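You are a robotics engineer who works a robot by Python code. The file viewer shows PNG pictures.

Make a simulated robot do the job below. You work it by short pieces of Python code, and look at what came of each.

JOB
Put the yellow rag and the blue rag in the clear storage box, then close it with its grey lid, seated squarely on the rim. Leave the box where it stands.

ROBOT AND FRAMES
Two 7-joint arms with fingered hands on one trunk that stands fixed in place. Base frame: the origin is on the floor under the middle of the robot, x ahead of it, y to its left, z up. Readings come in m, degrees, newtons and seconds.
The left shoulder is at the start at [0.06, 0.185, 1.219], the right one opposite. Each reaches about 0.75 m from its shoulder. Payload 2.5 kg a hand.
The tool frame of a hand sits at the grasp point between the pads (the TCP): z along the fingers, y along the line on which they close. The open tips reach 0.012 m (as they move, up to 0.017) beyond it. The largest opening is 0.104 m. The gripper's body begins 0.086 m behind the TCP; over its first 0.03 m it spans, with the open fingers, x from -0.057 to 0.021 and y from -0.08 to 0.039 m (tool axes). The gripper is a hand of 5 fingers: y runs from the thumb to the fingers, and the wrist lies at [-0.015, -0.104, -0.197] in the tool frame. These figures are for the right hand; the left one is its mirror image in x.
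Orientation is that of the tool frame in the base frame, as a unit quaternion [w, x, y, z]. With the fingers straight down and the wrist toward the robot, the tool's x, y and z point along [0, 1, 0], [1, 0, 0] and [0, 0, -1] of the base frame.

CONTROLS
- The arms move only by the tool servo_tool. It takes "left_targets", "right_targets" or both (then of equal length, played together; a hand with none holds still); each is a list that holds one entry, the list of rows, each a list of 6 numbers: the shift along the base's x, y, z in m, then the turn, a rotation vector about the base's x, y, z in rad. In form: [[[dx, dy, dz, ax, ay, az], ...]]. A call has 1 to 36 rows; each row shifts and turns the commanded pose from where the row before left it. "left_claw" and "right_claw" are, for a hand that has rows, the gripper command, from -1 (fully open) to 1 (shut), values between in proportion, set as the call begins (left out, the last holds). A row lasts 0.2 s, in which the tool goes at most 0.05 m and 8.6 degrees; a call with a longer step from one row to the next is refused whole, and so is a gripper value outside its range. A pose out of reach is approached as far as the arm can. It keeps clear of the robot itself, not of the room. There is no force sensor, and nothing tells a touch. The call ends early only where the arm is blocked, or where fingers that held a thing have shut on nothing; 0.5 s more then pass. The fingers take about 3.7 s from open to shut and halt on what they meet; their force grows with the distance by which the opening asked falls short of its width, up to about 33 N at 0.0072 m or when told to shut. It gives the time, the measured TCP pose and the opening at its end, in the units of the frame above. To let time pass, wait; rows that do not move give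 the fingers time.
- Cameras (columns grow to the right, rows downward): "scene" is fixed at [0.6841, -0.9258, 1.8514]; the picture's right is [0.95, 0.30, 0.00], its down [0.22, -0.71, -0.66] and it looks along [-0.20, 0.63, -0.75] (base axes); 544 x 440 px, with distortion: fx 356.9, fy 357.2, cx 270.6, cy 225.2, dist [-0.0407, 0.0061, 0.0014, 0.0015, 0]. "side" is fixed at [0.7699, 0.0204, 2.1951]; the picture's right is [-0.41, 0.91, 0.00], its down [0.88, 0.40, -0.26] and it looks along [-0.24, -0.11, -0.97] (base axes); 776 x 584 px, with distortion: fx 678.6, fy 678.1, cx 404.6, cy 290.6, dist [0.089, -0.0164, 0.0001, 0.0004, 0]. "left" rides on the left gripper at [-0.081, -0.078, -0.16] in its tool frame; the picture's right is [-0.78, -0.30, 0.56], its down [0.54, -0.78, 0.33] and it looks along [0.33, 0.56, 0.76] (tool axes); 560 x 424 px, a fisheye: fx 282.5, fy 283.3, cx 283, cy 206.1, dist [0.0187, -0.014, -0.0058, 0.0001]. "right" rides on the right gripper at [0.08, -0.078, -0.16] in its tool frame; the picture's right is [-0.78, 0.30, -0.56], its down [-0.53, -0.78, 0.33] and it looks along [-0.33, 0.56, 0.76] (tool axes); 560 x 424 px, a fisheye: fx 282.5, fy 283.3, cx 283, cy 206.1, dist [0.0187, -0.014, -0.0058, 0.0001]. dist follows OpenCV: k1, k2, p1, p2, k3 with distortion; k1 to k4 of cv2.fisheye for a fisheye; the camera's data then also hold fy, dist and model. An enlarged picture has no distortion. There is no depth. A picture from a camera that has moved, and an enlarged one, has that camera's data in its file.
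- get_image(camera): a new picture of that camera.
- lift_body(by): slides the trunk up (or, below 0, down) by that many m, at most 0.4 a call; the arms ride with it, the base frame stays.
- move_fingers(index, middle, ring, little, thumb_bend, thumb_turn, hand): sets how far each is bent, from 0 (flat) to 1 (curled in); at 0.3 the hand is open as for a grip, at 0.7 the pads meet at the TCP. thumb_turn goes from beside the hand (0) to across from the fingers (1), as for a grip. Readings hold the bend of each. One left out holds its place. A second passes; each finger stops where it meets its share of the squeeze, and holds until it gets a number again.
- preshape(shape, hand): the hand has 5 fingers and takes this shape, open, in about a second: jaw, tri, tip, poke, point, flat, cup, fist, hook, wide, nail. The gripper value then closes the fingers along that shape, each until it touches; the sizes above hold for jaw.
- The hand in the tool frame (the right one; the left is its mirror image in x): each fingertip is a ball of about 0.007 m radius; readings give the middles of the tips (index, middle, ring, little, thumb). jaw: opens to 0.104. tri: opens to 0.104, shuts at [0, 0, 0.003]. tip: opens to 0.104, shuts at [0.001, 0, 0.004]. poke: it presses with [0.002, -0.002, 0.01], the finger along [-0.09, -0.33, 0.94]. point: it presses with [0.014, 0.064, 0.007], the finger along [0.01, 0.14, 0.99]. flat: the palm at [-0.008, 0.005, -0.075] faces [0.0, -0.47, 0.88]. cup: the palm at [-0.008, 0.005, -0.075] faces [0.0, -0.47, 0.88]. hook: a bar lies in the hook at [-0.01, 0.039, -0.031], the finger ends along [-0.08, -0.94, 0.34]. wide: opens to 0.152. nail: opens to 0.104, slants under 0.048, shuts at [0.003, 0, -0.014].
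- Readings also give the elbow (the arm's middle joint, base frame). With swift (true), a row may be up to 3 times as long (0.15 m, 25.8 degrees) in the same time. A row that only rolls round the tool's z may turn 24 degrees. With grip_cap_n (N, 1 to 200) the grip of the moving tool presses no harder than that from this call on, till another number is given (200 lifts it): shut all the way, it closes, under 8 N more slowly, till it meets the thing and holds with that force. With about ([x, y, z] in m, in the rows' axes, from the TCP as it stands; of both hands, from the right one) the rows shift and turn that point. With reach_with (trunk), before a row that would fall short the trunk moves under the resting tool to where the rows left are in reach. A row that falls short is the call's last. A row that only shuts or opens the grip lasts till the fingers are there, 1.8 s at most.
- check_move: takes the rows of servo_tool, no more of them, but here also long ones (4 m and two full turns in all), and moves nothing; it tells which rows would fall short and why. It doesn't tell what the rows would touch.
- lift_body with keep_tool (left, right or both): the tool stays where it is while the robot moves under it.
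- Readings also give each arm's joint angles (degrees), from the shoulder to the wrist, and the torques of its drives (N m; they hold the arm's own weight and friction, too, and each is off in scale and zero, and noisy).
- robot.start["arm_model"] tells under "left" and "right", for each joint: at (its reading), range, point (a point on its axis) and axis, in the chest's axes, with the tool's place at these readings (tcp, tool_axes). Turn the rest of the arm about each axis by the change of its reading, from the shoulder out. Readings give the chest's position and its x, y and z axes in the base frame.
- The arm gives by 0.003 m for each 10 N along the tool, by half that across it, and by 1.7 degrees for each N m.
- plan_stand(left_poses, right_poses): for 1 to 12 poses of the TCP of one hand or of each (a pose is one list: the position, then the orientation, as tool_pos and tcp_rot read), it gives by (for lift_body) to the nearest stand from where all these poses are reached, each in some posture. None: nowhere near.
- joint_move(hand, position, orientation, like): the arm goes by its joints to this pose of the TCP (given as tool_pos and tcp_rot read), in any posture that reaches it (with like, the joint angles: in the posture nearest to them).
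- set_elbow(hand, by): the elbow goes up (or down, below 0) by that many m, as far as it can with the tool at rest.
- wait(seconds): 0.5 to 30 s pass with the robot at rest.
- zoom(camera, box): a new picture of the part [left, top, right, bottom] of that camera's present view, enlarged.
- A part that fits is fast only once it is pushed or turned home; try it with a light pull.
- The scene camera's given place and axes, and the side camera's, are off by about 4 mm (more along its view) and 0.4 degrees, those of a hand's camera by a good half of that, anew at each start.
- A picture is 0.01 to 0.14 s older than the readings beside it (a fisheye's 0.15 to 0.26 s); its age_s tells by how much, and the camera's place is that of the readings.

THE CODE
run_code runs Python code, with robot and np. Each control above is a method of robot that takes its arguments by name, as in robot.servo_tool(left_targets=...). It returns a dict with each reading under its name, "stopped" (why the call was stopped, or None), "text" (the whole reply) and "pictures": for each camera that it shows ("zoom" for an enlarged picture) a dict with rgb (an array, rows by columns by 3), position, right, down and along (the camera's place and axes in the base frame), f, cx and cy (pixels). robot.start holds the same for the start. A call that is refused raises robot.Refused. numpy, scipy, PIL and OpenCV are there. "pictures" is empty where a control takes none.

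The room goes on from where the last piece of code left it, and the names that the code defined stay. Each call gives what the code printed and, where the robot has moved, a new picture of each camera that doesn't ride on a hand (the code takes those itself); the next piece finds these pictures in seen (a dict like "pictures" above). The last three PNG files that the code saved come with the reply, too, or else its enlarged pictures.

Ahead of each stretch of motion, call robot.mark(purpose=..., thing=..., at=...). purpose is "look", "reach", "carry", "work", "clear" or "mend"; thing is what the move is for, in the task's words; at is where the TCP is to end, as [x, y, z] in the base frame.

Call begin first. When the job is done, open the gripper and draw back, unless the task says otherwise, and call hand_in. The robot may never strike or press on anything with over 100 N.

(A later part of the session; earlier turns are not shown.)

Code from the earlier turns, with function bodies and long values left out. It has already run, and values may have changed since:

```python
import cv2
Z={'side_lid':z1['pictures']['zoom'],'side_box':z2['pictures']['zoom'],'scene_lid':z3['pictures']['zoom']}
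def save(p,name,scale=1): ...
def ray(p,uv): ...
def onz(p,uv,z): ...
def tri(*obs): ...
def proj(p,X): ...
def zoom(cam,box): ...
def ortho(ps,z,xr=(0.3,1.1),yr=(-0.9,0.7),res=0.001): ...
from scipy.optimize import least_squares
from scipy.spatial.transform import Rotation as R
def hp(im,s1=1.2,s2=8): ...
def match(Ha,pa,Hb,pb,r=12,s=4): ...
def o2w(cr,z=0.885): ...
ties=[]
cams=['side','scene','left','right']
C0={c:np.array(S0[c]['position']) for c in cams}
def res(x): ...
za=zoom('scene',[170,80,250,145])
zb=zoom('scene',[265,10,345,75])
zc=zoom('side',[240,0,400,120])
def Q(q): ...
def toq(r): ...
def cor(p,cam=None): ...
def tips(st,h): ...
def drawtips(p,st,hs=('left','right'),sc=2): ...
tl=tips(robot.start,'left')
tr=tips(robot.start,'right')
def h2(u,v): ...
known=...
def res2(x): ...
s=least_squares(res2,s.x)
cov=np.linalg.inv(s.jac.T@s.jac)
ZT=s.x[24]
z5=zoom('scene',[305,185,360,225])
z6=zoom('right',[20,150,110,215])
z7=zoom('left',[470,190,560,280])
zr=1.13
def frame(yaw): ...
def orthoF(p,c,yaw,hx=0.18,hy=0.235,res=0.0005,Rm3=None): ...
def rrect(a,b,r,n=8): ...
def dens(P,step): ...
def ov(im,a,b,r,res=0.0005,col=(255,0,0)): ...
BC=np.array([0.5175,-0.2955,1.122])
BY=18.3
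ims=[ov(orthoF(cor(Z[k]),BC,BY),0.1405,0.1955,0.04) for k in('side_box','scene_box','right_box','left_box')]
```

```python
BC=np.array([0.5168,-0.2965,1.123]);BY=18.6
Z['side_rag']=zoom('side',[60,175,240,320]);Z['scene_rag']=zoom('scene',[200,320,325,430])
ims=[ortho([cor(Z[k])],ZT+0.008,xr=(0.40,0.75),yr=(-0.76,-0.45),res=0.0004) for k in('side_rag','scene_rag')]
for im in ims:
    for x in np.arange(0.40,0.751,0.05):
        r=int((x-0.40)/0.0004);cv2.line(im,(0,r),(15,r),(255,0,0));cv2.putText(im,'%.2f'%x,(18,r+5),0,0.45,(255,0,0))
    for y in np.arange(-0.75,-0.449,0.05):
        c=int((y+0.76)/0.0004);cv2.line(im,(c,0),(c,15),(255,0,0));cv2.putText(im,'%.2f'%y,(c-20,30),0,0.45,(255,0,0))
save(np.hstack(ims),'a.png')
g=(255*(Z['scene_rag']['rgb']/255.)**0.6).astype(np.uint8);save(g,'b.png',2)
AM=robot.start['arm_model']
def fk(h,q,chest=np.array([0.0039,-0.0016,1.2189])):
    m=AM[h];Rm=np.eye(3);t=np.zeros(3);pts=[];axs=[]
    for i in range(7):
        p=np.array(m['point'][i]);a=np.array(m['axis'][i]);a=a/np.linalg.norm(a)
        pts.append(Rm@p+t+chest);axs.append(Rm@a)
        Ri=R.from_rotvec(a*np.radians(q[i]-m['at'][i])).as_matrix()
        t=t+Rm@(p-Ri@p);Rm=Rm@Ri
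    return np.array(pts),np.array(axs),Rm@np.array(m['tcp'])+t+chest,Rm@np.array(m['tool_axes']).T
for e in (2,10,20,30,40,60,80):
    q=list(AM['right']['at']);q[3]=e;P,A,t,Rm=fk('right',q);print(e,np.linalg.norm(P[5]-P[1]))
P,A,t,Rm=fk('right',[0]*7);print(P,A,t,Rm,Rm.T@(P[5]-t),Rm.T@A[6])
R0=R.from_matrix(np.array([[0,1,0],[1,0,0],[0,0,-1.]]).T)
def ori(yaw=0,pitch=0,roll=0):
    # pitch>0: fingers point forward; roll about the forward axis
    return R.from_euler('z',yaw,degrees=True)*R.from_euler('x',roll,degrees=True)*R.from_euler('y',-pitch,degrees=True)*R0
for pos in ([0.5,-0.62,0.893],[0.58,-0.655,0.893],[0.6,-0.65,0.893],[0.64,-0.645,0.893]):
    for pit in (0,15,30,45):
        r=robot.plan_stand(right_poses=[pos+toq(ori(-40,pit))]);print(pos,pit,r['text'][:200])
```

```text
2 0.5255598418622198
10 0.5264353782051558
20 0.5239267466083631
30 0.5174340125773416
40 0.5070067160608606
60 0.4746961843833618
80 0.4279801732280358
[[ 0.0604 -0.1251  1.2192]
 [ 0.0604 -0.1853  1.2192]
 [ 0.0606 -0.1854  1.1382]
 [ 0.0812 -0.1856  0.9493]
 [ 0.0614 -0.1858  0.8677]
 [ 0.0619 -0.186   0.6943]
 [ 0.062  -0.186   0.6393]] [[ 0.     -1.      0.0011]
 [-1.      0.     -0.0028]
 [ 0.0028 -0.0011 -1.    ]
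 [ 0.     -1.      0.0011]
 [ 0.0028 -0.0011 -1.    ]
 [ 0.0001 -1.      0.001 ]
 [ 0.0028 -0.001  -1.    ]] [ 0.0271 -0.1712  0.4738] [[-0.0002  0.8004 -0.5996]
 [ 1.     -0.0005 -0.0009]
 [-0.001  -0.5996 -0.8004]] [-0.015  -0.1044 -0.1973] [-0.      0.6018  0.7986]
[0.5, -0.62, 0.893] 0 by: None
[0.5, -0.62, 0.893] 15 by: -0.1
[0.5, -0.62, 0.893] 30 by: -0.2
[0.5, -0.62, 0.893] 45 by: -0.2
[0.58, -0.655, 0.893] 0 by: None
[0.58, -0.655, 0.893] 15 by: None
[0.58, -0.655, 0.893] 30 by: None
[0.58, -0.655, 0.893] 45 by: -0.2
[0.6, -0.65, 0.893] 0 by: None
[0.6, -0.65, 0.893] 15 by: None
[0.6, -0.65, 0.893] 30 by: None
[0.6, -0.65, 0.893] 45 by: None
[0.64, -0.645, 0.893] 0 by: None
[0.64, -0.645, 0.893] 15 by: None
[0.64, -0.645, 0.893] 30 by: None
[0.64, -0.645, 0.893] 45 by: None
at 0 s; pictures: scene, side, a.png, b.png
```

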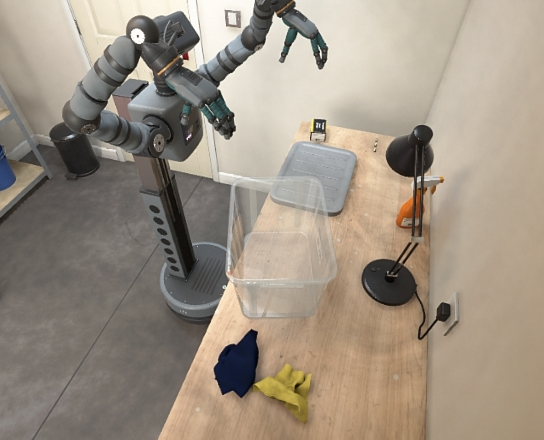

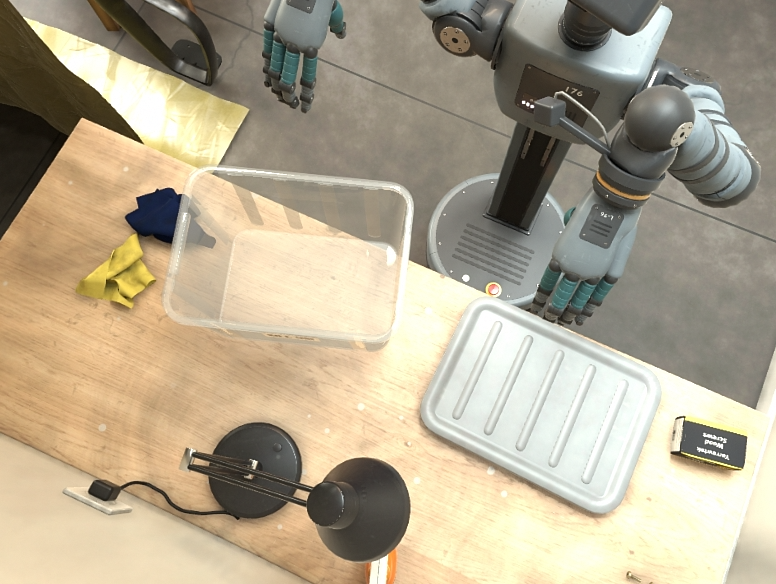

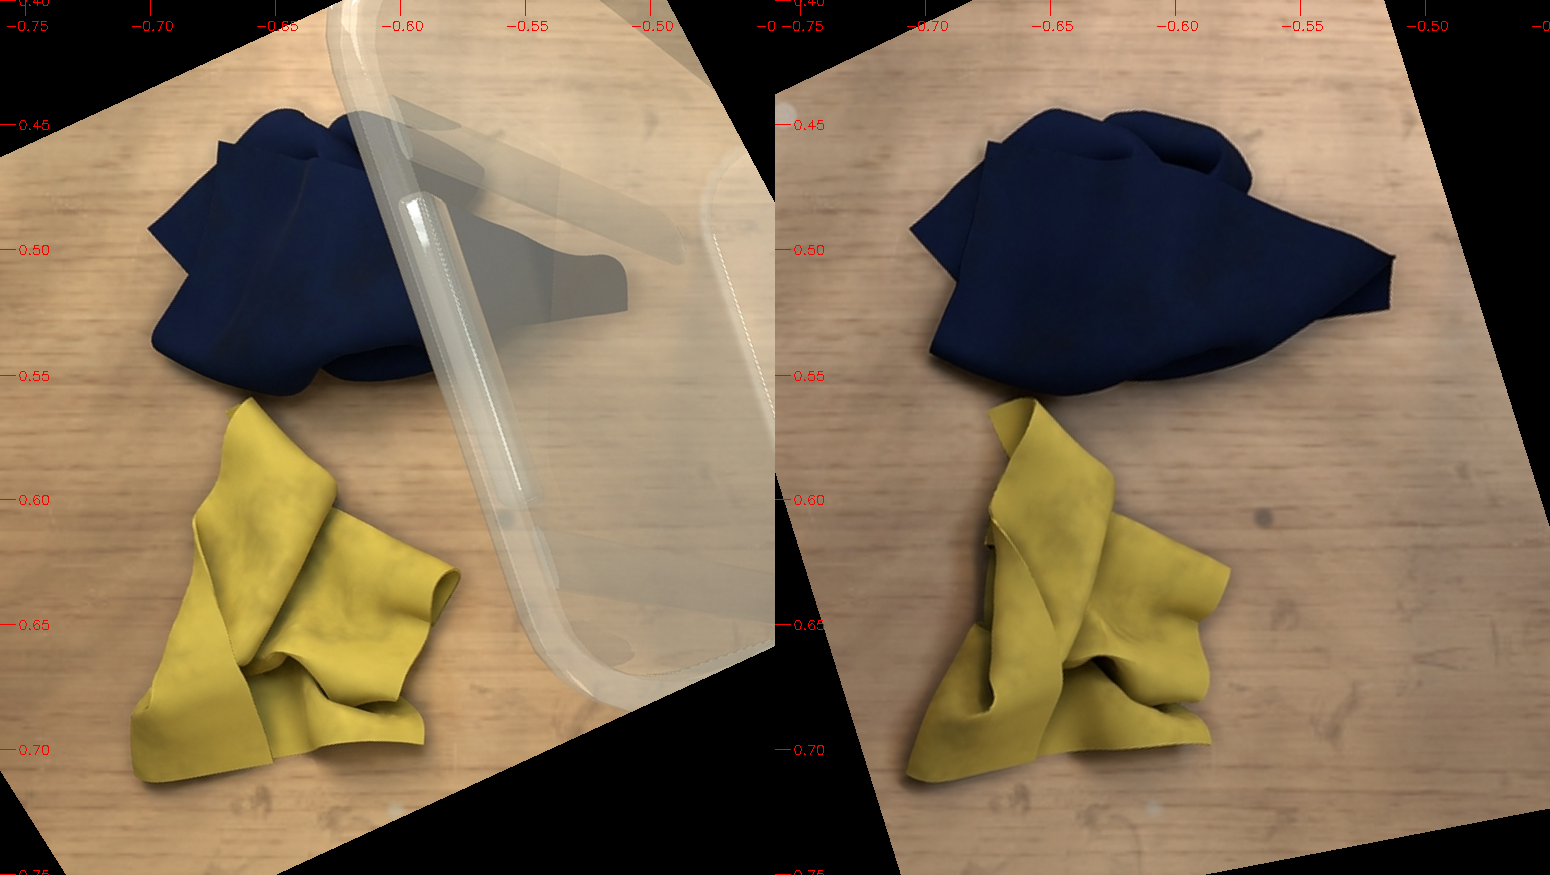

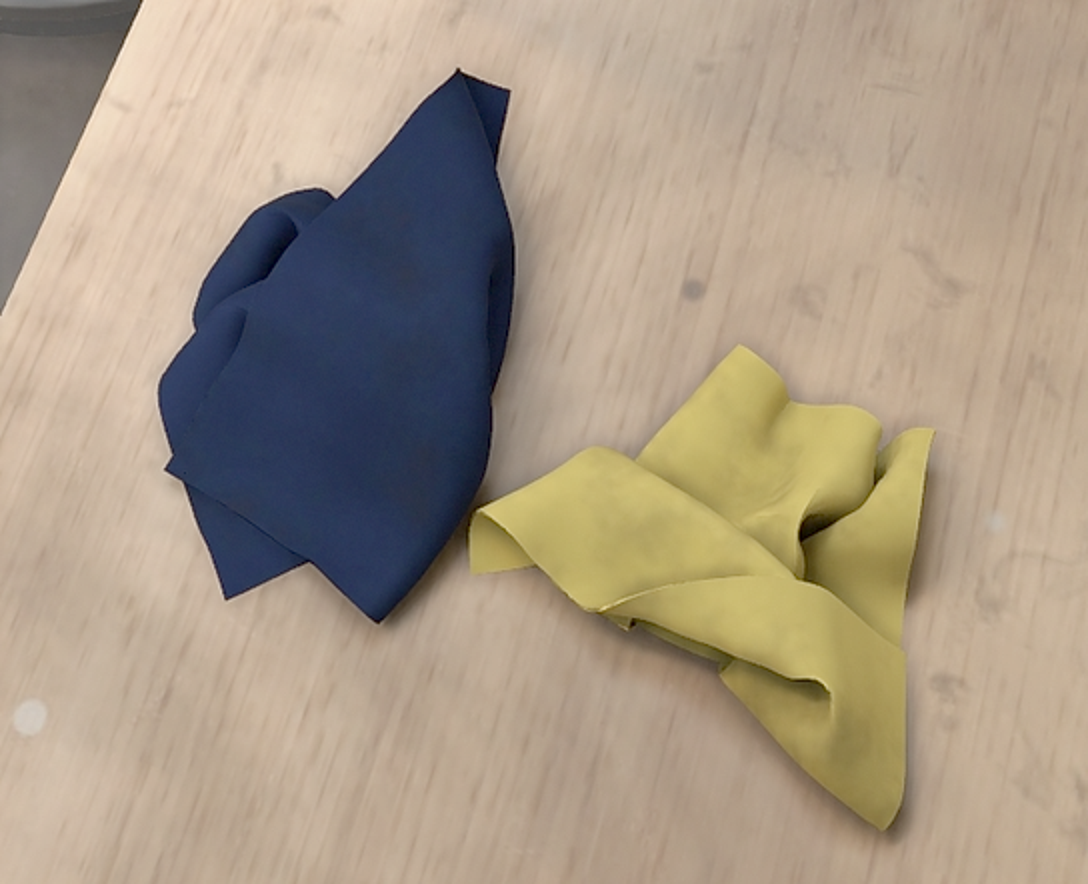

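```python
zd=zoom('side',[500,50,776,330]);ze=zoom('scene',[55,5,250,165]);zf=zoom('scene',[185,0,340,100])
st=robot.start
def draw_arm(p,st,sc=2):
    im=drawtips(p,st,sc=sc)
    for h in('left','right'):
        P,A,t,Rm=fk(h,st[h+'_joint angles'],np.array(st['chest position']))
        Rt=Q(st[h+'_tcp_rot']);tp=np.array(st[h+'_tool_pos']);sx=1 if h=='right' else -1
        W=tp+Rt.apply([-0.015*sx,-0.1044,-0.1973]);Cc=tp+Rt.apply([0.08*sx,-0.078,-0.16])
        F=W+Rt.apply([0,0.6018,0.7986])*0.055
        for X,r in((W,0.04),(Cc,0.02),(F,0.04),(st[h+'_elbow'],0.05),(P[4],0.045),(P[1],0.055)):
            X=np.array(X);uv=(proj(p,X)[0]+0.5)*sc-0.5; d=(X-p['position'])@p['along']
            cv2.circle(im,(int(uv[0]),int(uv[1])),int(r*p['f']/d*sc),(0,255,0),1)
    return im
for n,z in (('a',zd),('b',ze),('c',zf)): save(draw_arm(cor(z),st),n+'.png')
Rt=Q(st['left_tcp_rot']);tp=np.array(st['left_tool_pos'])
def ontool(p,uv,x,tp,Rt):
    o,d=ray(p,uv);o=Rt.inv().apply(o-tp);d=Rt.inv().apply(d);return o+d*(x-o[0])/d[0]
for n,uv,x in(('thtip',(240,686),0),('thIP',(258,606),0),('thMCP',(318,460),0),('thbase',(375,245),0),('itip',(743,777),-0.006),('iDIP',(717,716),-0.014),('iPIP',(686,603),-0.017),('iMCP',(650,370),-0.012)):
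    print(n,ontool(cor(zb),h2(*uv),x,tp,Rt))
```

```text
thtip [ 0.     -0.0588  0.002 ]
thIP [ 0.     -0.0552 -0.0161]
thMCP [ 0.     -0.0429 -0.0485]
thbase [ 0.     -0.0325 -0.0927]
itip [-0.006   0.058   0.0033]
iDIP [-0.014   0.0521 -0.0126]
iPIP [-0.017   0.0434 -0.0365]
iMCP [-0.012   0.0301 -0.0798]
at 0 s; pictures: a.png, b.png, c.png
```

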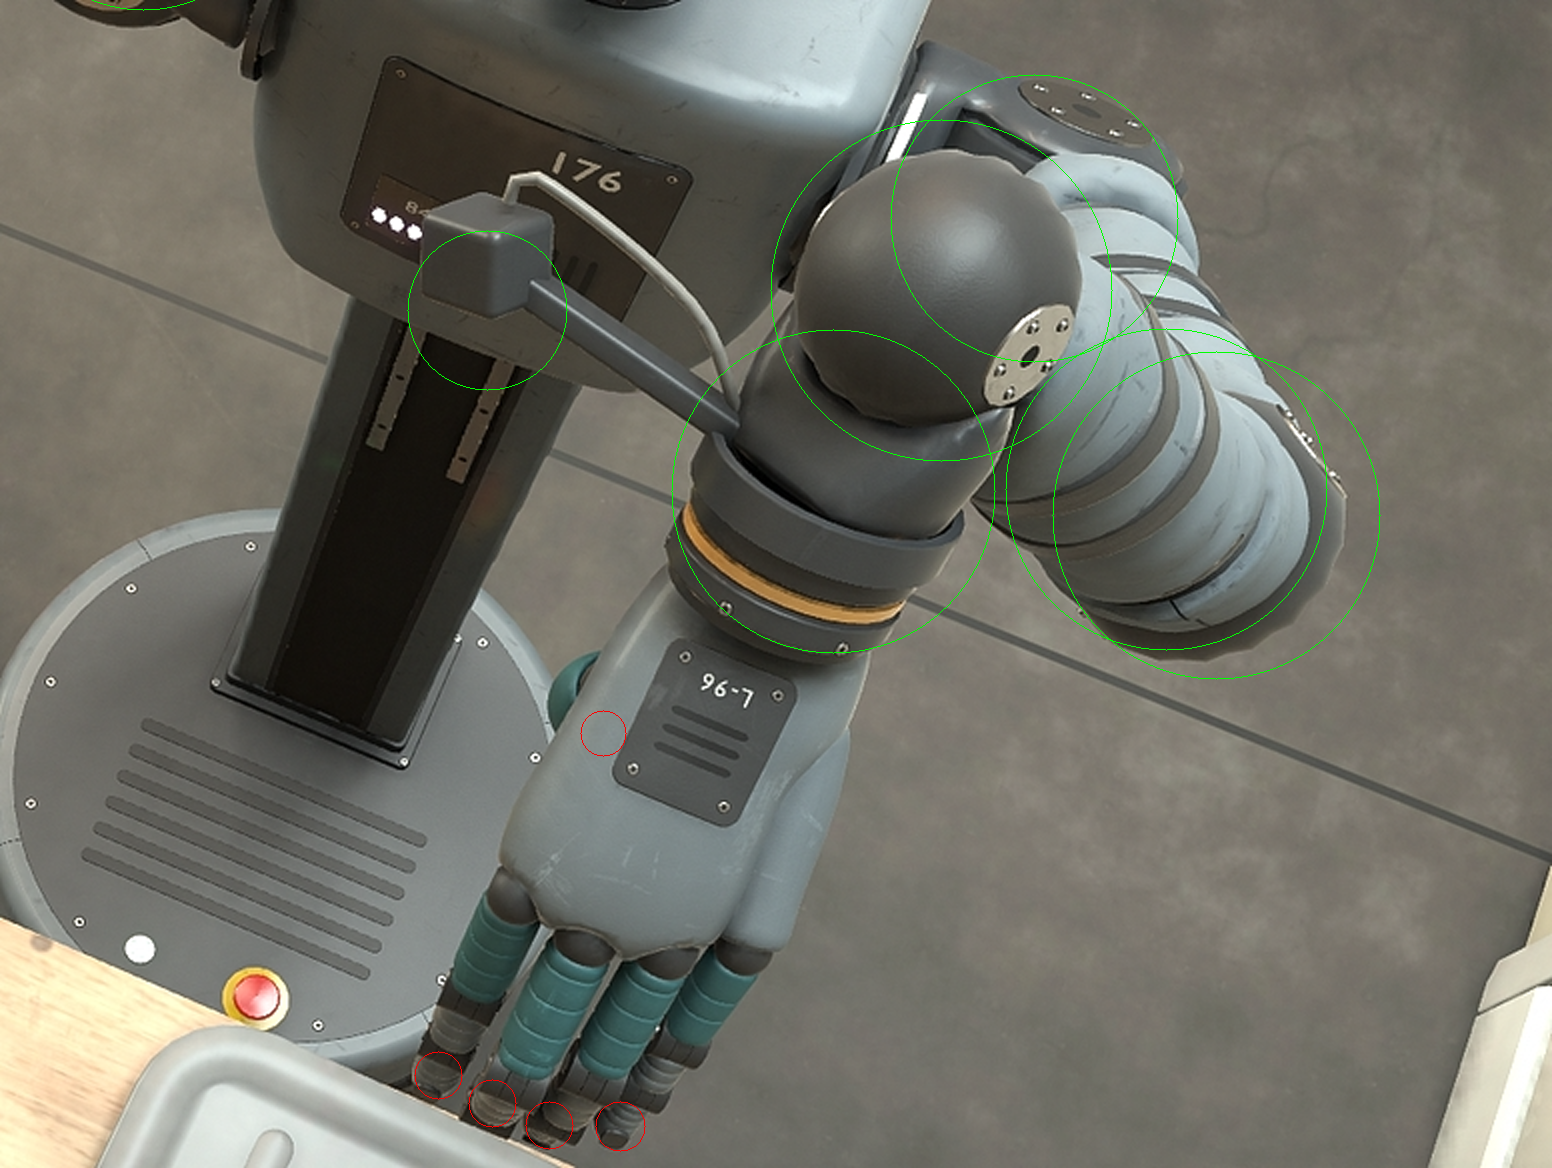

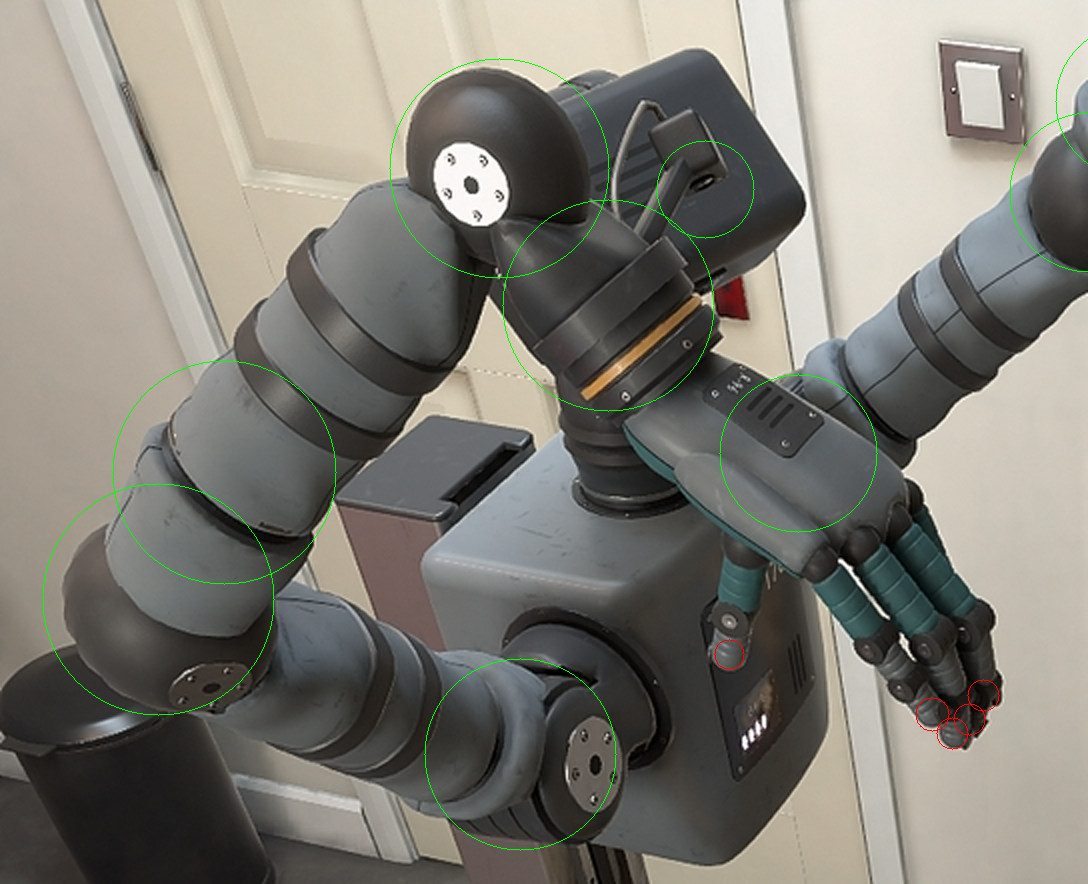

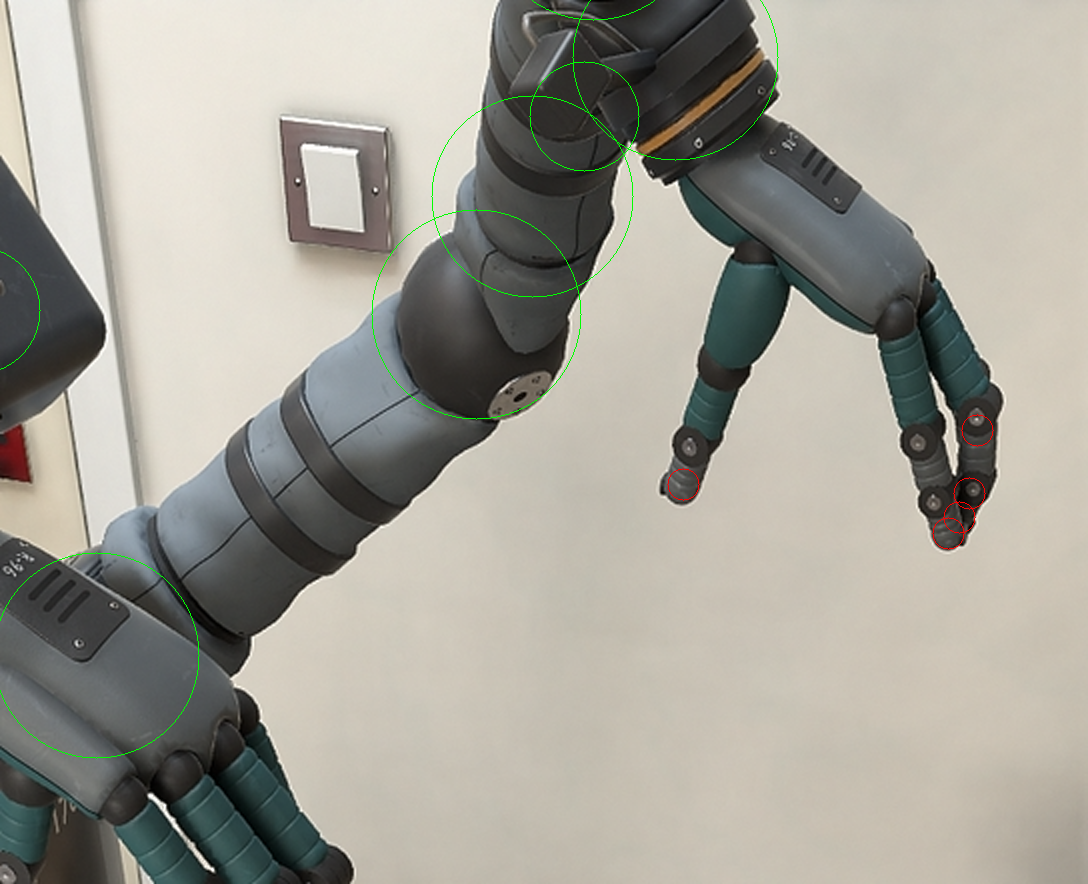

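```python
def sd_rr(x,y,a,b,r):
    qx=np.abs(x)-(a-r);qy=np.abs(y)-(b-r)
    return np.hypot(np.maximum(qx,0),np.maximum(qy,0))+np.minimum(np.maximum(qx,qy),0)-r
def sd_box(P,rc=0.03,hollow=True):
    P=np.atleast_2d(P);ex,ey=frame(BY);x=(P-BC)@ex;y=(P-BC)@ey;z=P[:,2]
    t=np.clip((z-ZT)/(BC[2]-ZT),0,1)
    d=sd_rr(x,y,0.114+0.016*t,0.169+0.016*t,rc)
    dr=sd_rr(x,y,0.1335,0.188,rc+0.004)
    dw=np.hypot(np.abs(d),np.maximum(z-BC[2],0))
    drim=np.hypot(np.maximum(np.abs(dr)-0.006,0),np.maximum(np.abs(z-BC[2]+0.008)-0.008,0))
    return np.minimum(dw,drim)
def sd_table(P):
    P=np.atleast_2d(P);qx=0.38-P[:,0];qz=P[:,2]-ZT
    return np.hypot(np.maximum(qx,0),np.maximum(qz,0))+np.minimum(np.maximum(qx,qz),0)
Wt=np.array([-0.015,-0.1044,-0.1973]);AX=np.array([0,0.6018,0.7986])
BODY=[('W',Wt,0.036),('F',Wt+AX*0.055,0.038),('F2',Wt+AX*0.075,0.036),('cam',[0.085,-0.087,-0.172],0.021),('strut',[0.05,-0.08,-0.165],0.01),
 ('palm1',[0.005,-0.02,-0.11],0.018),('palm2',[-0.04,-0.02,-0.11],0.018),('mcpI',[0.012,0.03,-0.08],0.012),('mcpL',[-0.048,0.02,-0.075],0.011),('thb',[0.004,-0.033,-0.09],0.015)]
SHUT=[('thM',[0.003,-0.031,-0.047],0.010),('thm',[0.003,-0.032,-0.068],0.014),('thI',[0,-0.02,-0.012],0.008),('th',[0,-0.008,0.003],0.007),('i',[0.006,0.007,0.004],0.007),('m',[-0.011,0.007,0.004],0.007),('r',[-0.027,0.008,0],0.007),('l',[-0.042,0.01,-0.012],0.007)]
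OPEN=[('thM',[0.003,-0.043,-0.048],0.010),('thI',[0,-0.055,-0.016],0.008),('th',[0,-0.059,0.002],0.007),('i',[0.006,0.059,0.003],0.007),('m',[-0.011,0.059,0.004],0.007),('r',[-0.028,0.06,0],0.007),('l',[-0.043,0.057,-0.019],0.007),('mP',[-0.01,0.062,-0.04],0.009)]
def spheres(h,pos,rot,fing=SHUT):
    L=BODY+fing;sx=np.array([1 if h=='right' else -1,1,1])
    return [l[0] for l in L],np.array(pos)+rot.apply(np.array([l[1] for l in L])*sx),np.array([l[2] for l in L])
def report(h,pos,rot,fing=SHUT,sz=None):
    n,P,r=spheres(h,pos,rot,fing);b=sd_box(P)-r;bs=sd_box(P,0.001)-r;t=sd_table(P)-r
    S=np.array([0.0604,-0.1853 if h=='right' else 0.1847,P[0,2] if sz is None else sz])
    return dict(reach=round(float(np.linalg.norm(P[0]-S)),4),W=P[0].round(3),box=(n[b.argmin()],round(b.min(),3),round(bs.min(),3)),tab={k:round(float(v),3) for k,v in zip(n,t) if v<0.025})
for tx in (0.58,0.595):
  for pit,roll in((30,0),(35,0),(40,0),(45,0),(35,15),(35,25),(40,15),(40,25),(40,35),(45,25),(30,40)):
    for yaw in np.arange(-50,30,1.0):
        rot=ori(yaw,pit,roll);n,P,r=spheres('right',[tx,-0.653,0],rot);z=ZT+0.001-(P[:,2]-r).min()
        rp=report('right',[tx,-0.653,z],rot)
        n,P,r=spheres('right',[tx,-0.653,z],rot);ex,ey=frame(BY)
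        if rp['box'][1]>=0.018 and sd_rr((P[3]-BC)@ex,(P[3]-BC)@ey,0.12,0.175,0.03)>0: print(tx,pit,roll,yaw,round(z,4),rp);break
```

```text
0.58 30 0 -15.0 0.8972 {'reach': 0.5465, 'W': array([ 0.393, -0.619,  1.016]), 'box': ('cam', np.float64(0.02), np.float64(0.008)), 'tab': {'thI': 0.007, 'th': 0.001, 'i': 0.008, 'm': 0.008, 'r': 0.012, 'l': 0.023}}
0.58 35 0 -16.0 0.8976 {'reach': 0.5366, 'W': array([ 0.385, -0.613,  0.999]), 'box': ('cam', np.float64(0.02), np.float64(0.008)), 'tab': {'thI': 0.005, 'th': 0.001, 'i': 0.009, 'm': 0.009, 'r': 0.013, 'l': 0.024}}
0.58 40 0 -17.0 0.898 {'reach': 0.5277, 'W': array([ 0.378, -0.607,  0.982]), 'box': ('cam', np.float64(0.02), np.float64(0.01)), 'tab': {'thM': 0.022, 'thI': 0.004, 'th': 0.001, 'i': 0.01, 'm': 0.01, 'r': 0.014, 'l': 0.024}}
0.58 45 0 -18.0 0.8984 {'reach': 0.5201, 'W': array([ 0.372, -0.601,  0.964]), 'box': ('cam', np.float64(0.02), np.float64(0.011)), 'tab': {'thM': 0.017, 'thI': 0.002, 'th': 0.001, 'i': 0.011, 'm': 0.011, 'r': 0.014, 'l': 0.024}}
0.58 35 15 -24.0 0.8974 {'reach': 0.5322, 'W': array([ 0.382, -0.609,  0.992]), 'box': ('cam', np.float64(0.02), np.float64(0.008)), 'tab': {'thI': 0.005, 'th': 0.001, 'i': 0.01, 'm': 0.006, 'r': 0.005, 'l': 0.012}}
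0.58 35 25 -31.0 0.8978 {'reach': 0.5232, 'W': array([ 0.381, -0.599,  0.984]), 'box': ('cam', np.float64(0.019), np.float64(0.008)), 'tab': {'thI': 0.006, 'th': 0.002, 'i': 0.011, 'm': 0.004, 'r': 0.001, 'l': 0.005}}
0.58 40 15 -23.0 0.8978 {'reach': 0.5253, 'W': array([ 0.375, -0.606,  0.975]), 'box': ('cam', np.float64(0.02), np.float64(0.009)), 'tab': {'thM': 0.021, 'thI': 0.004, 'th': 0.001, 'i': 0.011, 'm': 0.007, 'r': 0.006, 'l': 0.012}}
0.58 40 25 -29.0 0.8973 {'reach': 0.5173, 'W': array([ 0.375, -0.596,  0.967]), 'box': ('cam', np.float64(0.018), np.float64(0.006)), 'tab': {'thM': 0.021, 'thI': 0.003, 'th': 0.001, 'i': 0.012, 'm': 0.004, 'r': 0.001, 'l': 0.004}}
0.58 40 35 -35.0 0.9019 {'reach': 0.5084, 'W': array([ 0.376, -0.584,  0.962]), 'box': ('cam', np.float64(0.018), np.float64(0.006)), 'tab': {'thM': 0.024, 'thI': 0.008, 'th': 0.006, 'i': 0.017, 'm': 0.007, 'r': 0.001, 'l': 0.001}}
0.58 45 25 -27.0 0.8976 {'reach': 0.5126, 'W': array([ 0.371, -0.593,  0.951]), 'box': ('cam', np.float64(0.019), np.float64(0.008)), 'tab': {'F': 0.023, 'F2': 0.023, 'thM': 0.017, 'thI': 0.002, 'th': 0.001, 'i': 0.013, 'm': 0.005, 'r': 0.002, 'l': 0.004}}
0.58 30 40 -47.0 0.9058 {'reach': 0.5081, 'W': array([ 0.387, -0.575,  0.987]), 'box': ('cam', np.float64(0.018), np.float64(0.012)), 'tab': {'thI': 0.016, 'th': 0.011, 'i': 0.02, 'm': 0.009, 'r': 0.002, 'l': 0.001}}
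0.595 30 0 -14.0 0.8972 {'reach': 0.558, 'W': array([ 0.408, -0.622,  1.016]), 'box': ('cam', np.float64(0.018), np.float64(0.008)), 'tab': {'thI': 0.007, 'th': 0.001, 'i': 0.008, 'm': 0.008, 'r': 0.012, 'l': 0.023}}
0.595 35 0 -14.0 0.8976 {'reach': 0.5504, 'W': array([ 0.399, -0.619,  0.999]), 'box': ('cam', np.float64(0.02), np.float64(0.008)), 'tab': {'thI': 0.005, 'th': 0.001, 'i': 0.009, 'm': 0.009, 'r': 0.013, 'l': 0.024}}
0.595 40 0 -15.0 0.898 {'reach': 0.5416, 'W': array([ 0.391, -0.614,  0.982]), 'box': ('cam', np.float64(0.019), np.float64(0.007)), 'tab': {'thM': 0.022, 'thI': 0.004, 'th': 0.001, 'i': 0.01, 'm': 0.01, 'r': 0.014, 'l': 0.024}}
0.595 45 0 -16.0 0.8984 {'reach': 0.5339, 'W': array([ 0.386, -0.609,  0.964]), 'box': ('cam', np.float64(0.018), np.float64(0.007)), 'tab': {'thM': 0.017, 'thI': 0.002, 'th': 0.001, 'i': 0.011, 'm': 0.011, 'r': 0.014, 'l': 0.024}}
0.595 35 15 -23.0 0.8974 {'reach': 0.5437, 'W': array([ 0.396, -0.613,  0.992]), 'box': ('cam', np.float64(0.018), np.float64(0.009)), 'tab': {'thI': 0.005, 'th': 0.001, 'i': 0.01, 'm': 0.006, 'r': 0.005, 'l': 0.012}}
0.595 35 25 -30.0 0.8978 {'reach': 0.5347, 'W': array([ 0.395, -0.603,  0.984]), 'box': ('cam', np.float64(0.018), np.float64(0.011)), 'tab': {'thI': 0.006, 'th': 0.002, 'i': 0.011, 'm': 0.004, 'r': 0.001, 'l': 0.005}}
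0.595 40 15 -21.0 0.8978 {'reach': 0.5391, 'W': array([ 0.389, -0.613,  0.975]), 'box': ('cam', np.float64(0.02), np.float64(0.009)), 'tab': {'thM': 0.021, 'thI': 0.004, 'th': 0.001, 'i': 0.011, 'm': 0.007, 'r': 0.006, 'l': 0.012}}
0.595 40 25 -27.0 0.8973 {'reach': 0.531, 'W': array([ 0.388, -0.603,  0.967]), 'box': ('cam', np.float64(0.019), np.float64(0.009)), 'tab': {'thM': 0.021, 'thI': 0.003, 'th': 0.001, 'i': 0.012, 'm': 0.004, 'r': 0.001, 'l': 0.004}}
0.595 40 35 -33.0 0.9019 {'reach': 0.5219, 'W': array([ 0.389, -0.591,  0.962]), 'box': ('cam', np.float64(0.019), np.float64(0.01)), 'tab': {'thM': 0.024, 'thI': 0.008, 'th': 0.006, 'i': 0.017, 'm': 0.007, 'r': 0.001, 'l': 0.001}}
0.595 45 25 -25.0 0.8976 {'reach': 0.5264, 'W': array([ 0.384, -0.6  ,  0.951]), 'box': ('cam', np.float64(0.019), np.float64(0.007)), 'tab': {'F': 0.023, 'F2': 0.023, 'thM': 0.017, 'thI': 0.002, 'th': 0.001, 'i': 0.013, 'm': 0.005, 'r': 0.002, 'l': 0.004}}
0.595 30 40 -47.0 0.9058 {'reach': 0.5178, 'W': array([ 0.402, -0.575,  0.987]), 'box': ('cam', np.float64(0.018), np.float64(0.016)), 'tab': {'thI': 0.016, 'th': 0.011, 'i': 0.02, 'm': 0.009, 'r': 0.002, 'l': 0.001}}
at 0 s; pictures: none, as the robot has not moved
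```

```python
def mix(f): # f=0 open, 1 shut
    d={o[0]:o for o in OPEN};return [(s_[0],np.array(s_[1])*f+np.array(d[s_[0]][1])*(1-f),s_[2]) for s_ in SHUT if s_[0] in d]
for tx,ty in ((0.495,-0.63),(0.485,-0.635)):
  for pit,roll in((5,0),(10,0),(15,0),(20,0),(25,0),(5,15),(10,10),(10,15),(15,10),(15,15),(20,15),(0,25),(5,25),(10,25)):
    for yaw in np.arange(-70,30,1.0):
        rot=ori(yaw,pit,roll);n,P,r=spheres('right',[tx,ty,0],rot);z=ZT+0.001-(P[:,2]-r).min()
        rp=report('right',[tx,ty,z],rot,sz=1.0)
        n,P,r=spheres('right',[tx,ty,z],rot);ex,ey=frame(BY)
        if rp['box'][1]>=0.025 and sd_rr((P[3]-BC)@ex,(P[3]-BC)@ey,0.12,0.175,0.03)>0: print(tx,pit,roll,yaw,round(z,4),rp);break
r=robot.check_move(right_targets=[[[0.1,-0.35,-0.17,0,0,0]]]);print({k:v for k,v in r.items() if k!='pictures'})
```

```text
0.495 5 0 -15.0 0.8943 {'reach': 0.5367, 'W': array([ 0.374, -0.613,  1.082]), 'box': ('cam', np.float64(0.025), np.float64(0.018)), 'tab': {'thI': 0.014, 'th': 0.001, 'i': 0.001, 'm': 0.001, 'r': 0.005, 'l': 0.018}}
0.495 10 0 -18.0 0.8949 {'reach': 0.518, 'W': array([ 0.36 , -0.602,  1.071]), 'box': ('cam', np.float64(0.026), np.float64(0.023)), 'tab': {'thI': 0.013, 'th': 0.001, 'i': 0.003, 'm': 0.003, 'r': 0.007, 'l': 0.019}}
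0.495 15 0 -22.0 0.8955 {'reach': 0.4979, 'W': array([ 0.349, -0.587,  1.059]), 'box': ('cam', np.float64(0.025), np.float64(0.024)), 'tab': {'thI': 0.011, 'th': 0.001, 'i': 0.004, 'm': 0.004, 'r': 0.008, 'l': 0.02}}
0.495 20 0 -25.0 0.8961 {'reach': 0.4799, 'W': array([ 0.339, -0.574,  1.046]), 'box': ('cam', np.float64(0.026), np.float64(0.026)), 'tab': {'thI': 0.01, 'th': 0.001, 'i': 0.005, 'm': 0.005, 'r': 0.009, 'l': 0.021}}
0.495 25 0 -28.0 0.8967 {'reach': 0.4629, 'W': array([ 0.331, -0.56 ,  1.031]), 'box': ('cam', np.float64(0.026), np.float64(0.026)), 'tab': {'thI': 0.009, 'th': 0.001, 'i': 0.006, 'm': 0.006, 'r': 0.01, 'l': 0.022}}
0.495 5 15 -35.0 0.8969 {'reach': 0.5264, 'W': array([ 0.36 , -0.612,  1.074]), 'box': ('cam', np.float64(0.025), np.float64(0.015)), 'tab': {'thI': 0.016, 'th': 0.004, 'i': 0.006, 'm': 0.001, 'r': 0.001, 'l': 0.009}}
0.495 10 10 -28.0 0.8952 {'reach': 0.5163, 'W': array([ 0.353, -0.606,  1.066]), 'box': ('cam', np.float64(0.027), np.float64(0.019)), 'tab': {'thI': 0.013, 'th': 0.001, 'i': 0.004, 'm': 0.001, 'r': 0.002, 'l': 0.012}}
0.495 10 15 -35.0 0.8962 {'reach': 0.5092, 'W': array([ 0.348, -0.601,  1.063]), 'box': ('cam', np.float64(0.026), np.float64(0.016)), 'tab': {'thI': 0.014, 'th': 0.002, 'i': 0.006, 'm': 0.001, 'r': 0.001, 'l': 0.009}}
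0.495 15 10 -30.0 0.8955 {'reach': 0.4971, 'W': array([ 0.342, -0.591,  1.054]), 'box': ('cam', np.float64(0.025), np.float64(0.022)), 'tab': {'thI': 0.011, 'th': 0.001, 'i': 0.005, 'm': 0.002, 'r': 0.003, 'l': 0.013}}
0.495 15 15 -35.0 0.8956 {'reach': 0.4928, 'W': array([ 0.338, -0.589,  1.05 ]), 'box': ('cam', np.float64(0.026), np.float64(0.021)), 'tab': {'thI': 0.011, 'th': 0.001, 'i': 0.006, 'm': 0.001, 'r': 0.001, 'l': 0.009}}
0.495 20 15 -36.0 0.8959 {'reach': 0.4757, 'W': array([ 0.33 , -0.576,  1.037]), 'box': ('cam', np.float64(0.025), np.float64(0.024)), 'tab': {'thI': 0.01, 'th': 0.001, 'i': 0.007, 'm': 0.002, 'r': 0.002, 'l': 0.01}}
0.495 0 25 -56.0 0.902 {'reach': 0.5129, 'W': array([ 0.356, -0.598,  1.074]), 'box': ('cam', np.float64(0.025), np.float64(0.015)), 'tab': {'thI': 0.022, 'th': 0.01, 'i': 0.011, 'm': 0.004, 'r': 0.001, 'l': 0.006}}
0.495 5 25 -50.0 0.9014 {'reach': 0.5051, 'W': array([ 0.346, -0.597,  1.065]), 'box': ('cam', np.float64(0.025), np.float64(0.015)), 'tab': {'thI': 0.02, 'th': 0.008, 'i': 0.011, 'm': 0.004, 'r': 0.001, 'l': 0.006}}
0.495 10 25 -49.0 0.9007 {'reach': 0.4894, 'W': array([ 0.339, -0.584,  1.054]), 'box': ('cam', np.float64(0.025), np.float64(0.016)), 'tab': {'thI': 0.018, 'th': 0.007, 'i': 0.011, 'm': 0.004, 'r': 0.001, 'l': 0.006}}
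0.485 5 0 -19.0 0.8943 {'reach': 0.5291, 'W': array([ 0.366, -0.61 ,  1.082]), 'box': ('cam', np.float64(0.026), np.float64(0.02)), 'tab': {'thI': 0.014, 'th': 0.001, 'i': 0.001, 'm': 0.001, 'r': 0.005, 'l': 0.018}}
0.485 10 0 -23.0 0.8949 {'reach': 0.5086, 'W': array([ 0.353, -0.595,  1.071]), 'box': ('cam', np.float64(0.025), np.float64(0.022)), 'tab': {'thI': 0.013, 'th': 0.001, 'i': 0.003, 'm': 0.003, 'r': 0.007, 'l': 0.019}}
0.485 15 0 -26.0 0.8955 {'reach': 0.4899, 'W': array([ 0.342, -0.582,  1.059]), 'box': ('cam', np.float64(0.025), np.float64(0.025)), 'tab': {'thI': 0.011, 'th': 0.001, 'i': 0.004, 'm': 0.004, 'r': 0.008, 'l': 0.02}}
0.485 20 0 -29.0 0.8961 {'reach': 0.4719, 'W': array([ 0.333, -0.568,  1.046]), 'box': ('cam', np.float64(0.025), np.float64(0.025)), 'tab': {'thI': 0.01, 'th': 0.001, 'i': 0.005, 'm': 0.005, 'r': 0.009, 'l': 0.021}}
0.485 25 0 -32.0 0.8967 {'reach': 0.4551, 'W': array([ 0.326, -0.553,  1.031]), 'box': ('cam', np.float64(0.025), np.float64(0.025)), 'tab': {'thI': 0.009, 'th': 0.001, 'i': 0.006, 'm': 0.006, 'r': 0.01, 'l': 0.022}}
0.485 5 15 -40.0 0.8969 {'reach': 0.5165, 'W': array([ 0.352, -0.605,  1.074]), 'box': ('cam', np.float64(0.026), np.float64(0.016)), 'tab': {'thI': 0.016, 'th': 0.004, 'i': 0.006, 'm': 0.001, 'r': 0.001, 'l': 0.009}}
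0.485 10 10 -33.0 0.8952 {'reach': 0.5062, 'W': array([ 0.345, -0.598,  1.066]), 'box': ('cam', np.float64(0.026), np.float64(0.019)), 'tab': {'thI': 0.013, 'th': 0.001, 'i': 0.004, 'm': 0.001, 'r': 0.002, 'l': 0.012}}
0.485 10 15 -40.0 0.8962 {'reach': 0.499, 'W': array([ 0.341, -0.593,  1.063]), 'box': ('cam', np.float64(0.026), np.float64(0.016)), 'tab': {'thI': 0.014, 'th': 0.002, 'i': 0.006, 'm': 0.001, 'r': 0.001, 'l': 0.009}}
0.485 15 10 -34.0 0.8955 {'reach': 0.4886, 'W': array([ 0.335, -0.586,  1.054]), 'box': ('cam', np.float64(0.027), np.float64(0.023)), 'tab': {'thI': 0.011, 'th': 0.001, 'i': 0.005, 'm': 0.002, 'r': 0.003, 'l': 0.013}}
0.485 15 15 -40.0 0.8956 {'reach': 0.4825, 'W': array([ 0.332, -0.581,  1.05 ]), 'box': ('cam', np.float64(0.025), np.float64(0.02)), 'tab': {'thI': 0.011, 'th': 0.001, 'i': 0.006, 'm': 0.001, 'r': 0.001, 'l': 0.009}}
0.485 20 15 -40.0 0.8959 {'reach': 0.4672, 'W': array([ 0.324, -0.569,  1.037]), 'box': ('cam', np.float64(0.026), np.float64(0.025)), 'tab': {'thI': 0.01, 'th': 0.001, 'i': 0.007, 'm': 0.002, 'r': 0.002, 'l': 0.01}}
0.485 0 25 -63.0 0.902 {'reach': 0.5007, 'W': array([ 0.351, -0.586,  1.074]), 'box': ('cam', np.float64(0.025), np.float64(0.015)), 'tab': {'thI': 0.022, 'th': 0.01, 'i': 0.011, 'm': 0.004, 'r': 0.001, 'l': 0.006}}
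0.485 5 25 -56.0 0.9014 {'reach': 0.4934, 'W': array([ 0.34 , -0.586,  1.065]), 'box': ('cam', np.float64(0.025), np.float64(0.015)), 'tab': {'thI': 0.02, 'th': 0.008, 'i': 0.011, 'm': 0.004, 'r': 0.001, 'l': 0.006}}
0.485 10 25 -54.0 0.9007 {'reach': 0.4795, 'W': array([ 0.333, -0.576,  1.054]), 'box': ('cam', np.float64(0.026), np.float64(0.017)), 'tab': {'thI': 0.018, 'th': 0.007, 'i': 0.011, 'm': 0.004, 'r': 0.001, 'l': 0.006}}
{'stopped': None, 'text': 'right hand would fall short: row 1 (row 1: the arm is stretched; short by 0.086 m and 0.0 degrees; no clear posture reaches the last pose from here; it does with the tool turned by [-21.0, -21.0, 0.0] degrees about the base axes; with reach_with the robot looks for a place from which the rows are in reach)\nright fingertips at the last pose, as now bent (base frame): [[0.494, -0.637, 1.222], [0.495, -0.654, 1.221], [0.495, -0.671, 1.225], [0.493, -0.686, 1.244], [0.377, -0.643, 1.223]]', 'right hand would fall short': 'row 1 (row 1: the arm is stretched; short by 0.086 m and 0.0 degrees; no clear posture reaches the last pose from here; it does with the tool turned by [-21.0, -21.0, 0.0] degrees about the base axes; with reach_with the robot looks for a place from which the rows are in reach)', 'right fingertips at the last pose, as now bent (base frame)': [[0.494, -0.637, 1.222], [0.495, -0.654, 1.221], [0.495, -0.671, 1.225], [0.493, -0.686, 1.244], [0.377, -0.643, 1.223]]}
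at 0 s; pictures: scene, side
```

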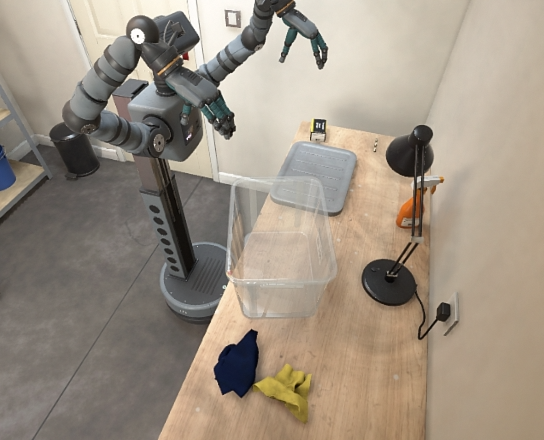

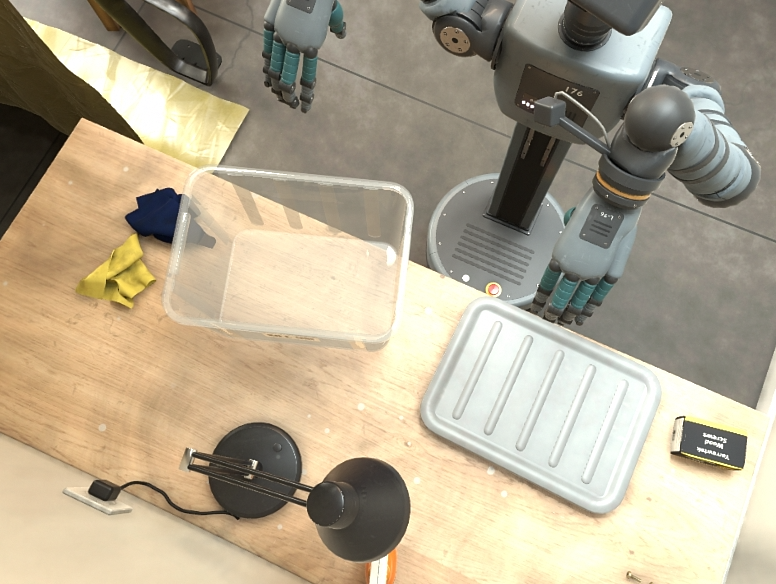

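```python
CH=np.array([0.0039,-0.0016,1.2189])
def swivel(h,P):
    S,E,W=P[1],P[3],P[5];v=(W-S)/np.linalg.norm(W-S);dn=np.array([0,0,-1.]);dn=dn-v*(dn@v);dn/=np.linalg.norm(dn)
    out=np.cross(dn,v)*(1 if h=='right' else -1);e=E-S
    return np.degrees(np.arctan2(e@out,e@dn))
def ik(h,pos,rot,psi,q0,dz=0):
    lo,hi=np.array(AM[h]['range']).T;ch=CH+[0,0,dz]
    def f(q):
        P,A,t,Rm=fk(h,q,ch)
        return np.r_[(t-pos)*1000,np.degrees((R.from_matrix(Rm)*rot.inv()).as_rotvec())*2,0.3*((swivel(h,P)-psi+180)%360-180)]
    s_=least_squares(f,np.clip(q0,lo+.01,hi-.01),bounds=(lo,hi),max_nfev=40)
    return s_.x,np.linalg.norm(s_.fun)
def armclear(h,q,dz=0):
    P,A,t,Rm=fk(h,q,CH+[0,0,dz]);tt=np.linspace(0,1,12)[:,None]
    U=P[1]+(P[3]-P[1])*tt;F=P[3]+(P[5]-P[3])*tt;X=np.vstack([U,F]);r=np.r_[np.full(12,0.048),np.linspace(0.046,0.038,12)]
    return round(float((sd_box(X)-r).min()),3),round(float((sd_table(X)-r).min()),3)
def wristflip(q):
    q=np.array(q,float);q[4]=(q[4]+360)%360-180;q[5]=-q[5];q[6]=(q[6]+360)%360-180;return q
keys=[('blue',[0.49,-0.63,0.896],ori(-21,12),-0.2),('blueUp',[0.47,-0.63,1.15],ori(-25,30),-0.2),('hi',[0.47,-0.52,1.33],ori(-25,45),-0.2),('over',[0.52,-0.33,1.32],ori(-10,40),-0.2),('in',[0.52,-0.33,1.07],ori(-5,5),-0.2),('yel',[0.58,-0.653,0.898],ori(-29,40,25),-0.22),
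 ('lid0',[0.527,-0.012,0.895],ori(0,0,0),0.05),('lid1',[0.585,-0.497,1.115],ori(18,0,0),0.05)]
for n,p,rot,dz in keys:
    for psi in (0,45,90,135,170):
        best=None
        for q0 in ([70,40,0,50,0,-60,0],[70,40,-90,50,90,-60,0],[70,40,90,50,-90,-60,0],[110,20,-130,60,90,-40,0],[110,20,130,60,-90,-40,0],[110,20,130,60,0,40,0]):
            q,e=ik('right',np.array(p),rot,psi,q0,dz)
            if best is None or e<best[1]:best=(q,e)
            if e<0.5:break
        q,e=best;print(n,psi,q.round(0),wristflip(q)[4:].round(0),round(e,1),armclear('right',q,dz))
print(swivel('right',fk('right',AM['right']['at'])[0]),swivel('left',fk('left',AM['left']['at'])[0]))
```

```text
blue 0 [ 64.  52.  21.  43.  26. -75. -30.] [-154.   75.  150.] 0.0 (0.097, 0.123)
blue 45 [ 64.  67. -22.  43.  63. -64. -18.] [-117.   64.  162.] 0.0 (0.097, 0.141)
blue 90 [ 109.   75. -107.   43.  104.  -47.  -15.] [-76.  47. 165.] 0.0 (0.097, 0.149)
blue 135 [ 128.   68. -147.   40.  132.  -41.  -23.] [-48.  41. 157.] 6.6 (0.097, 0.15)
blue 170 [ 131.   46.  147.   44. -135.  -37.  -61.] [ 45.  37. 119.] 3.3 (0.092, 0.149)
blueUp 0 [110.  57. -17.  38.  31. -78. -22.] [-149.   78.  158.] 0.0 (0.144, 0.228)
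blueUp 45 [132.  66. -79.  38.  71. -66. -12.] [-109.   66.  168.] 0.0 (0.169, 0.272)
blueUp 90 [ 160.   61. -147.   38.  113.  -52.  -13.] [-67.  52. 167.] 0.3 (0.177, 0.299)
blueUp 135 [ 162.   40.  147.   40. -163.  -41.  -40.] [ 17.  41. 140.] 6.7 (0.178, 0.3)
blueUp 170 [ 157.   37.  137.   38. -147.  -44.  -45.] [ 33.  44. 135.] 0.0 (0.177, 0.299)
hi 0 [129.  44. -29.  44.  26. -81.  -8.] [-154.   81.  172.] 0.0 (0.133, 0.273)
hi 45 [149.  52. -87.  44.  65. -69.   4.] [-115.   69. -176.] 0.0 (0.192, 0.297)
hi 90 [ 170.   45. -143.   43.  104.  -53.    5.] [ -76.   53. -175.] 0.7 (0.215, 0.3)
hi 135 [ 170.   22.  147.   40. -164.  -42.  -26.] [ 16.  42. 154.] 8.2 (0.201, 0.3)
hi 170 [ 169.   18.  139.   44. -153.  -40.  -31.] [ 27.  40. 149.] 0.0 (0.199, 0.3)
over 0 [117.  23. -12.  59.  16. -97.  -2.] [-164.   97.  178.] 0.0 (0.046, 0.238)
over 45 [132.  41. -59.  59.  55. -84.  16.] [-125.   84. -164.] 0.0 (0.123, 0.274)
over 90 [ 160.   41. -118.   59.   93.  -63.   23.] [ -87.   63. -157.] 0.0 (0.191, 0.3)
over 135 [ 170.   32. -147.   56.  119.  -52.   17.] [ -61.   52. -163.] 6.1 (0.205, 0.3)
over 170 [ 170.    1.  147.   56. -145.  -44.  -28.] [ 35.  44. 152.] 5.9 (0.194, 0.3)
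in 0 [  87.   35.  -14.   76.   36. -115.    6.] [-144.  115. -174.] 5.9 (0.004, 0.125)
in 45 [  97.   49.  -42.   76.   59. -104.   17.] [-121.  104. -163.] 0.0 (0.03, 0.172)
in 90 [ 139.   55. -112.   76.   95.  -76.   23.] [ -85.   76. -157.] 0.0 (0.074, 0.278)
in 135 [ 157.   45. -147.   75.  117.  -61.   19.] [ -63.   61. -161.] 5.8 (0.088, 0.299)
in 170 [157.   1. 147.  76.  36.  49. 142.] [-144.  -49.  -38.] 7.0 (0.096, 0.299)
yel 0 [ 62.  49.  22.  29.  52. -37. -27.] [-128.   37.  153.] 0.0 (0.094, 0.046)
yel 45 [ 62.  60. -22.  29.  90. -26. -20.] [-90.  26. 160.] 0.0 (0.098, 0.047)
yel 90 [ 81.  66. -83.  29. 147. -16. -35.] [-33.  16. 145.] 0.0 (0.099, 0.047)
yel 135 [ 104.   62. -147.   29.   48.   18.  107.] [-132.  -18.  -73.] 0.0 (0.098, 0.047)
yel 170 [  91.   56. -147.   10.   45.   29.  122.] [-135.  -29.  -58.] 9.1 (0.099, 0.048)
lid0 0 [ 26. -11. -21.  78. -15. -72.  24.] [ 165.   72. -156.] 0.0 (0.049, 0.154)
lid0 45 [ 43.  10. -57.  78.  11. -73.  54.] [-169.   73. -126.] 0.0 (-0.007, 0.165)
lid0 90 [  70.   16. -100.   78.   35.  -62.   83.] [-145.   62.  -97.] 0.0 (-0.027, 0.172)
lid0 135 [  94.    2. -140.   78.   53.  -41.  109.] [-127.   41.  -71.] 0.0 (0.019, 0.172)
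lid0 170 [  97.   -2. -147.   78.   56.  -36.  114.] [-124.   36.  -66.] 7.8 (0.028, 0.172)
lid1 0 [ 95.  35.  91.   9. 120.  70. 114.] [-60. -70. -66.] 16.1 (0.137, 0.37)
lid1 45 [ 95.  35.  93.   9. 117.  69. 114.] [-63. -69. -66.] 16.1 (0.137, 0.37)
lid1 90 [ 96.  44. -98.   9. 125. -65. -58.] [-55.  65. 122.] 16.1 (0.137, 0.37)
lid1 135 [ 99.  37. 147.   9.  61.  65. 114.] [-119.  -65.  -66.] 16.1 (0.137, 0.37)
lid1 170 [ 99.  37. 147.   9.  61.  65. 114.] [-119.  -65.  -66.] 16.1 (0.137, 0.37)
91.96563729949746 71.66674214554965
at 0 s; pictures: none, as the robot has not moved
```

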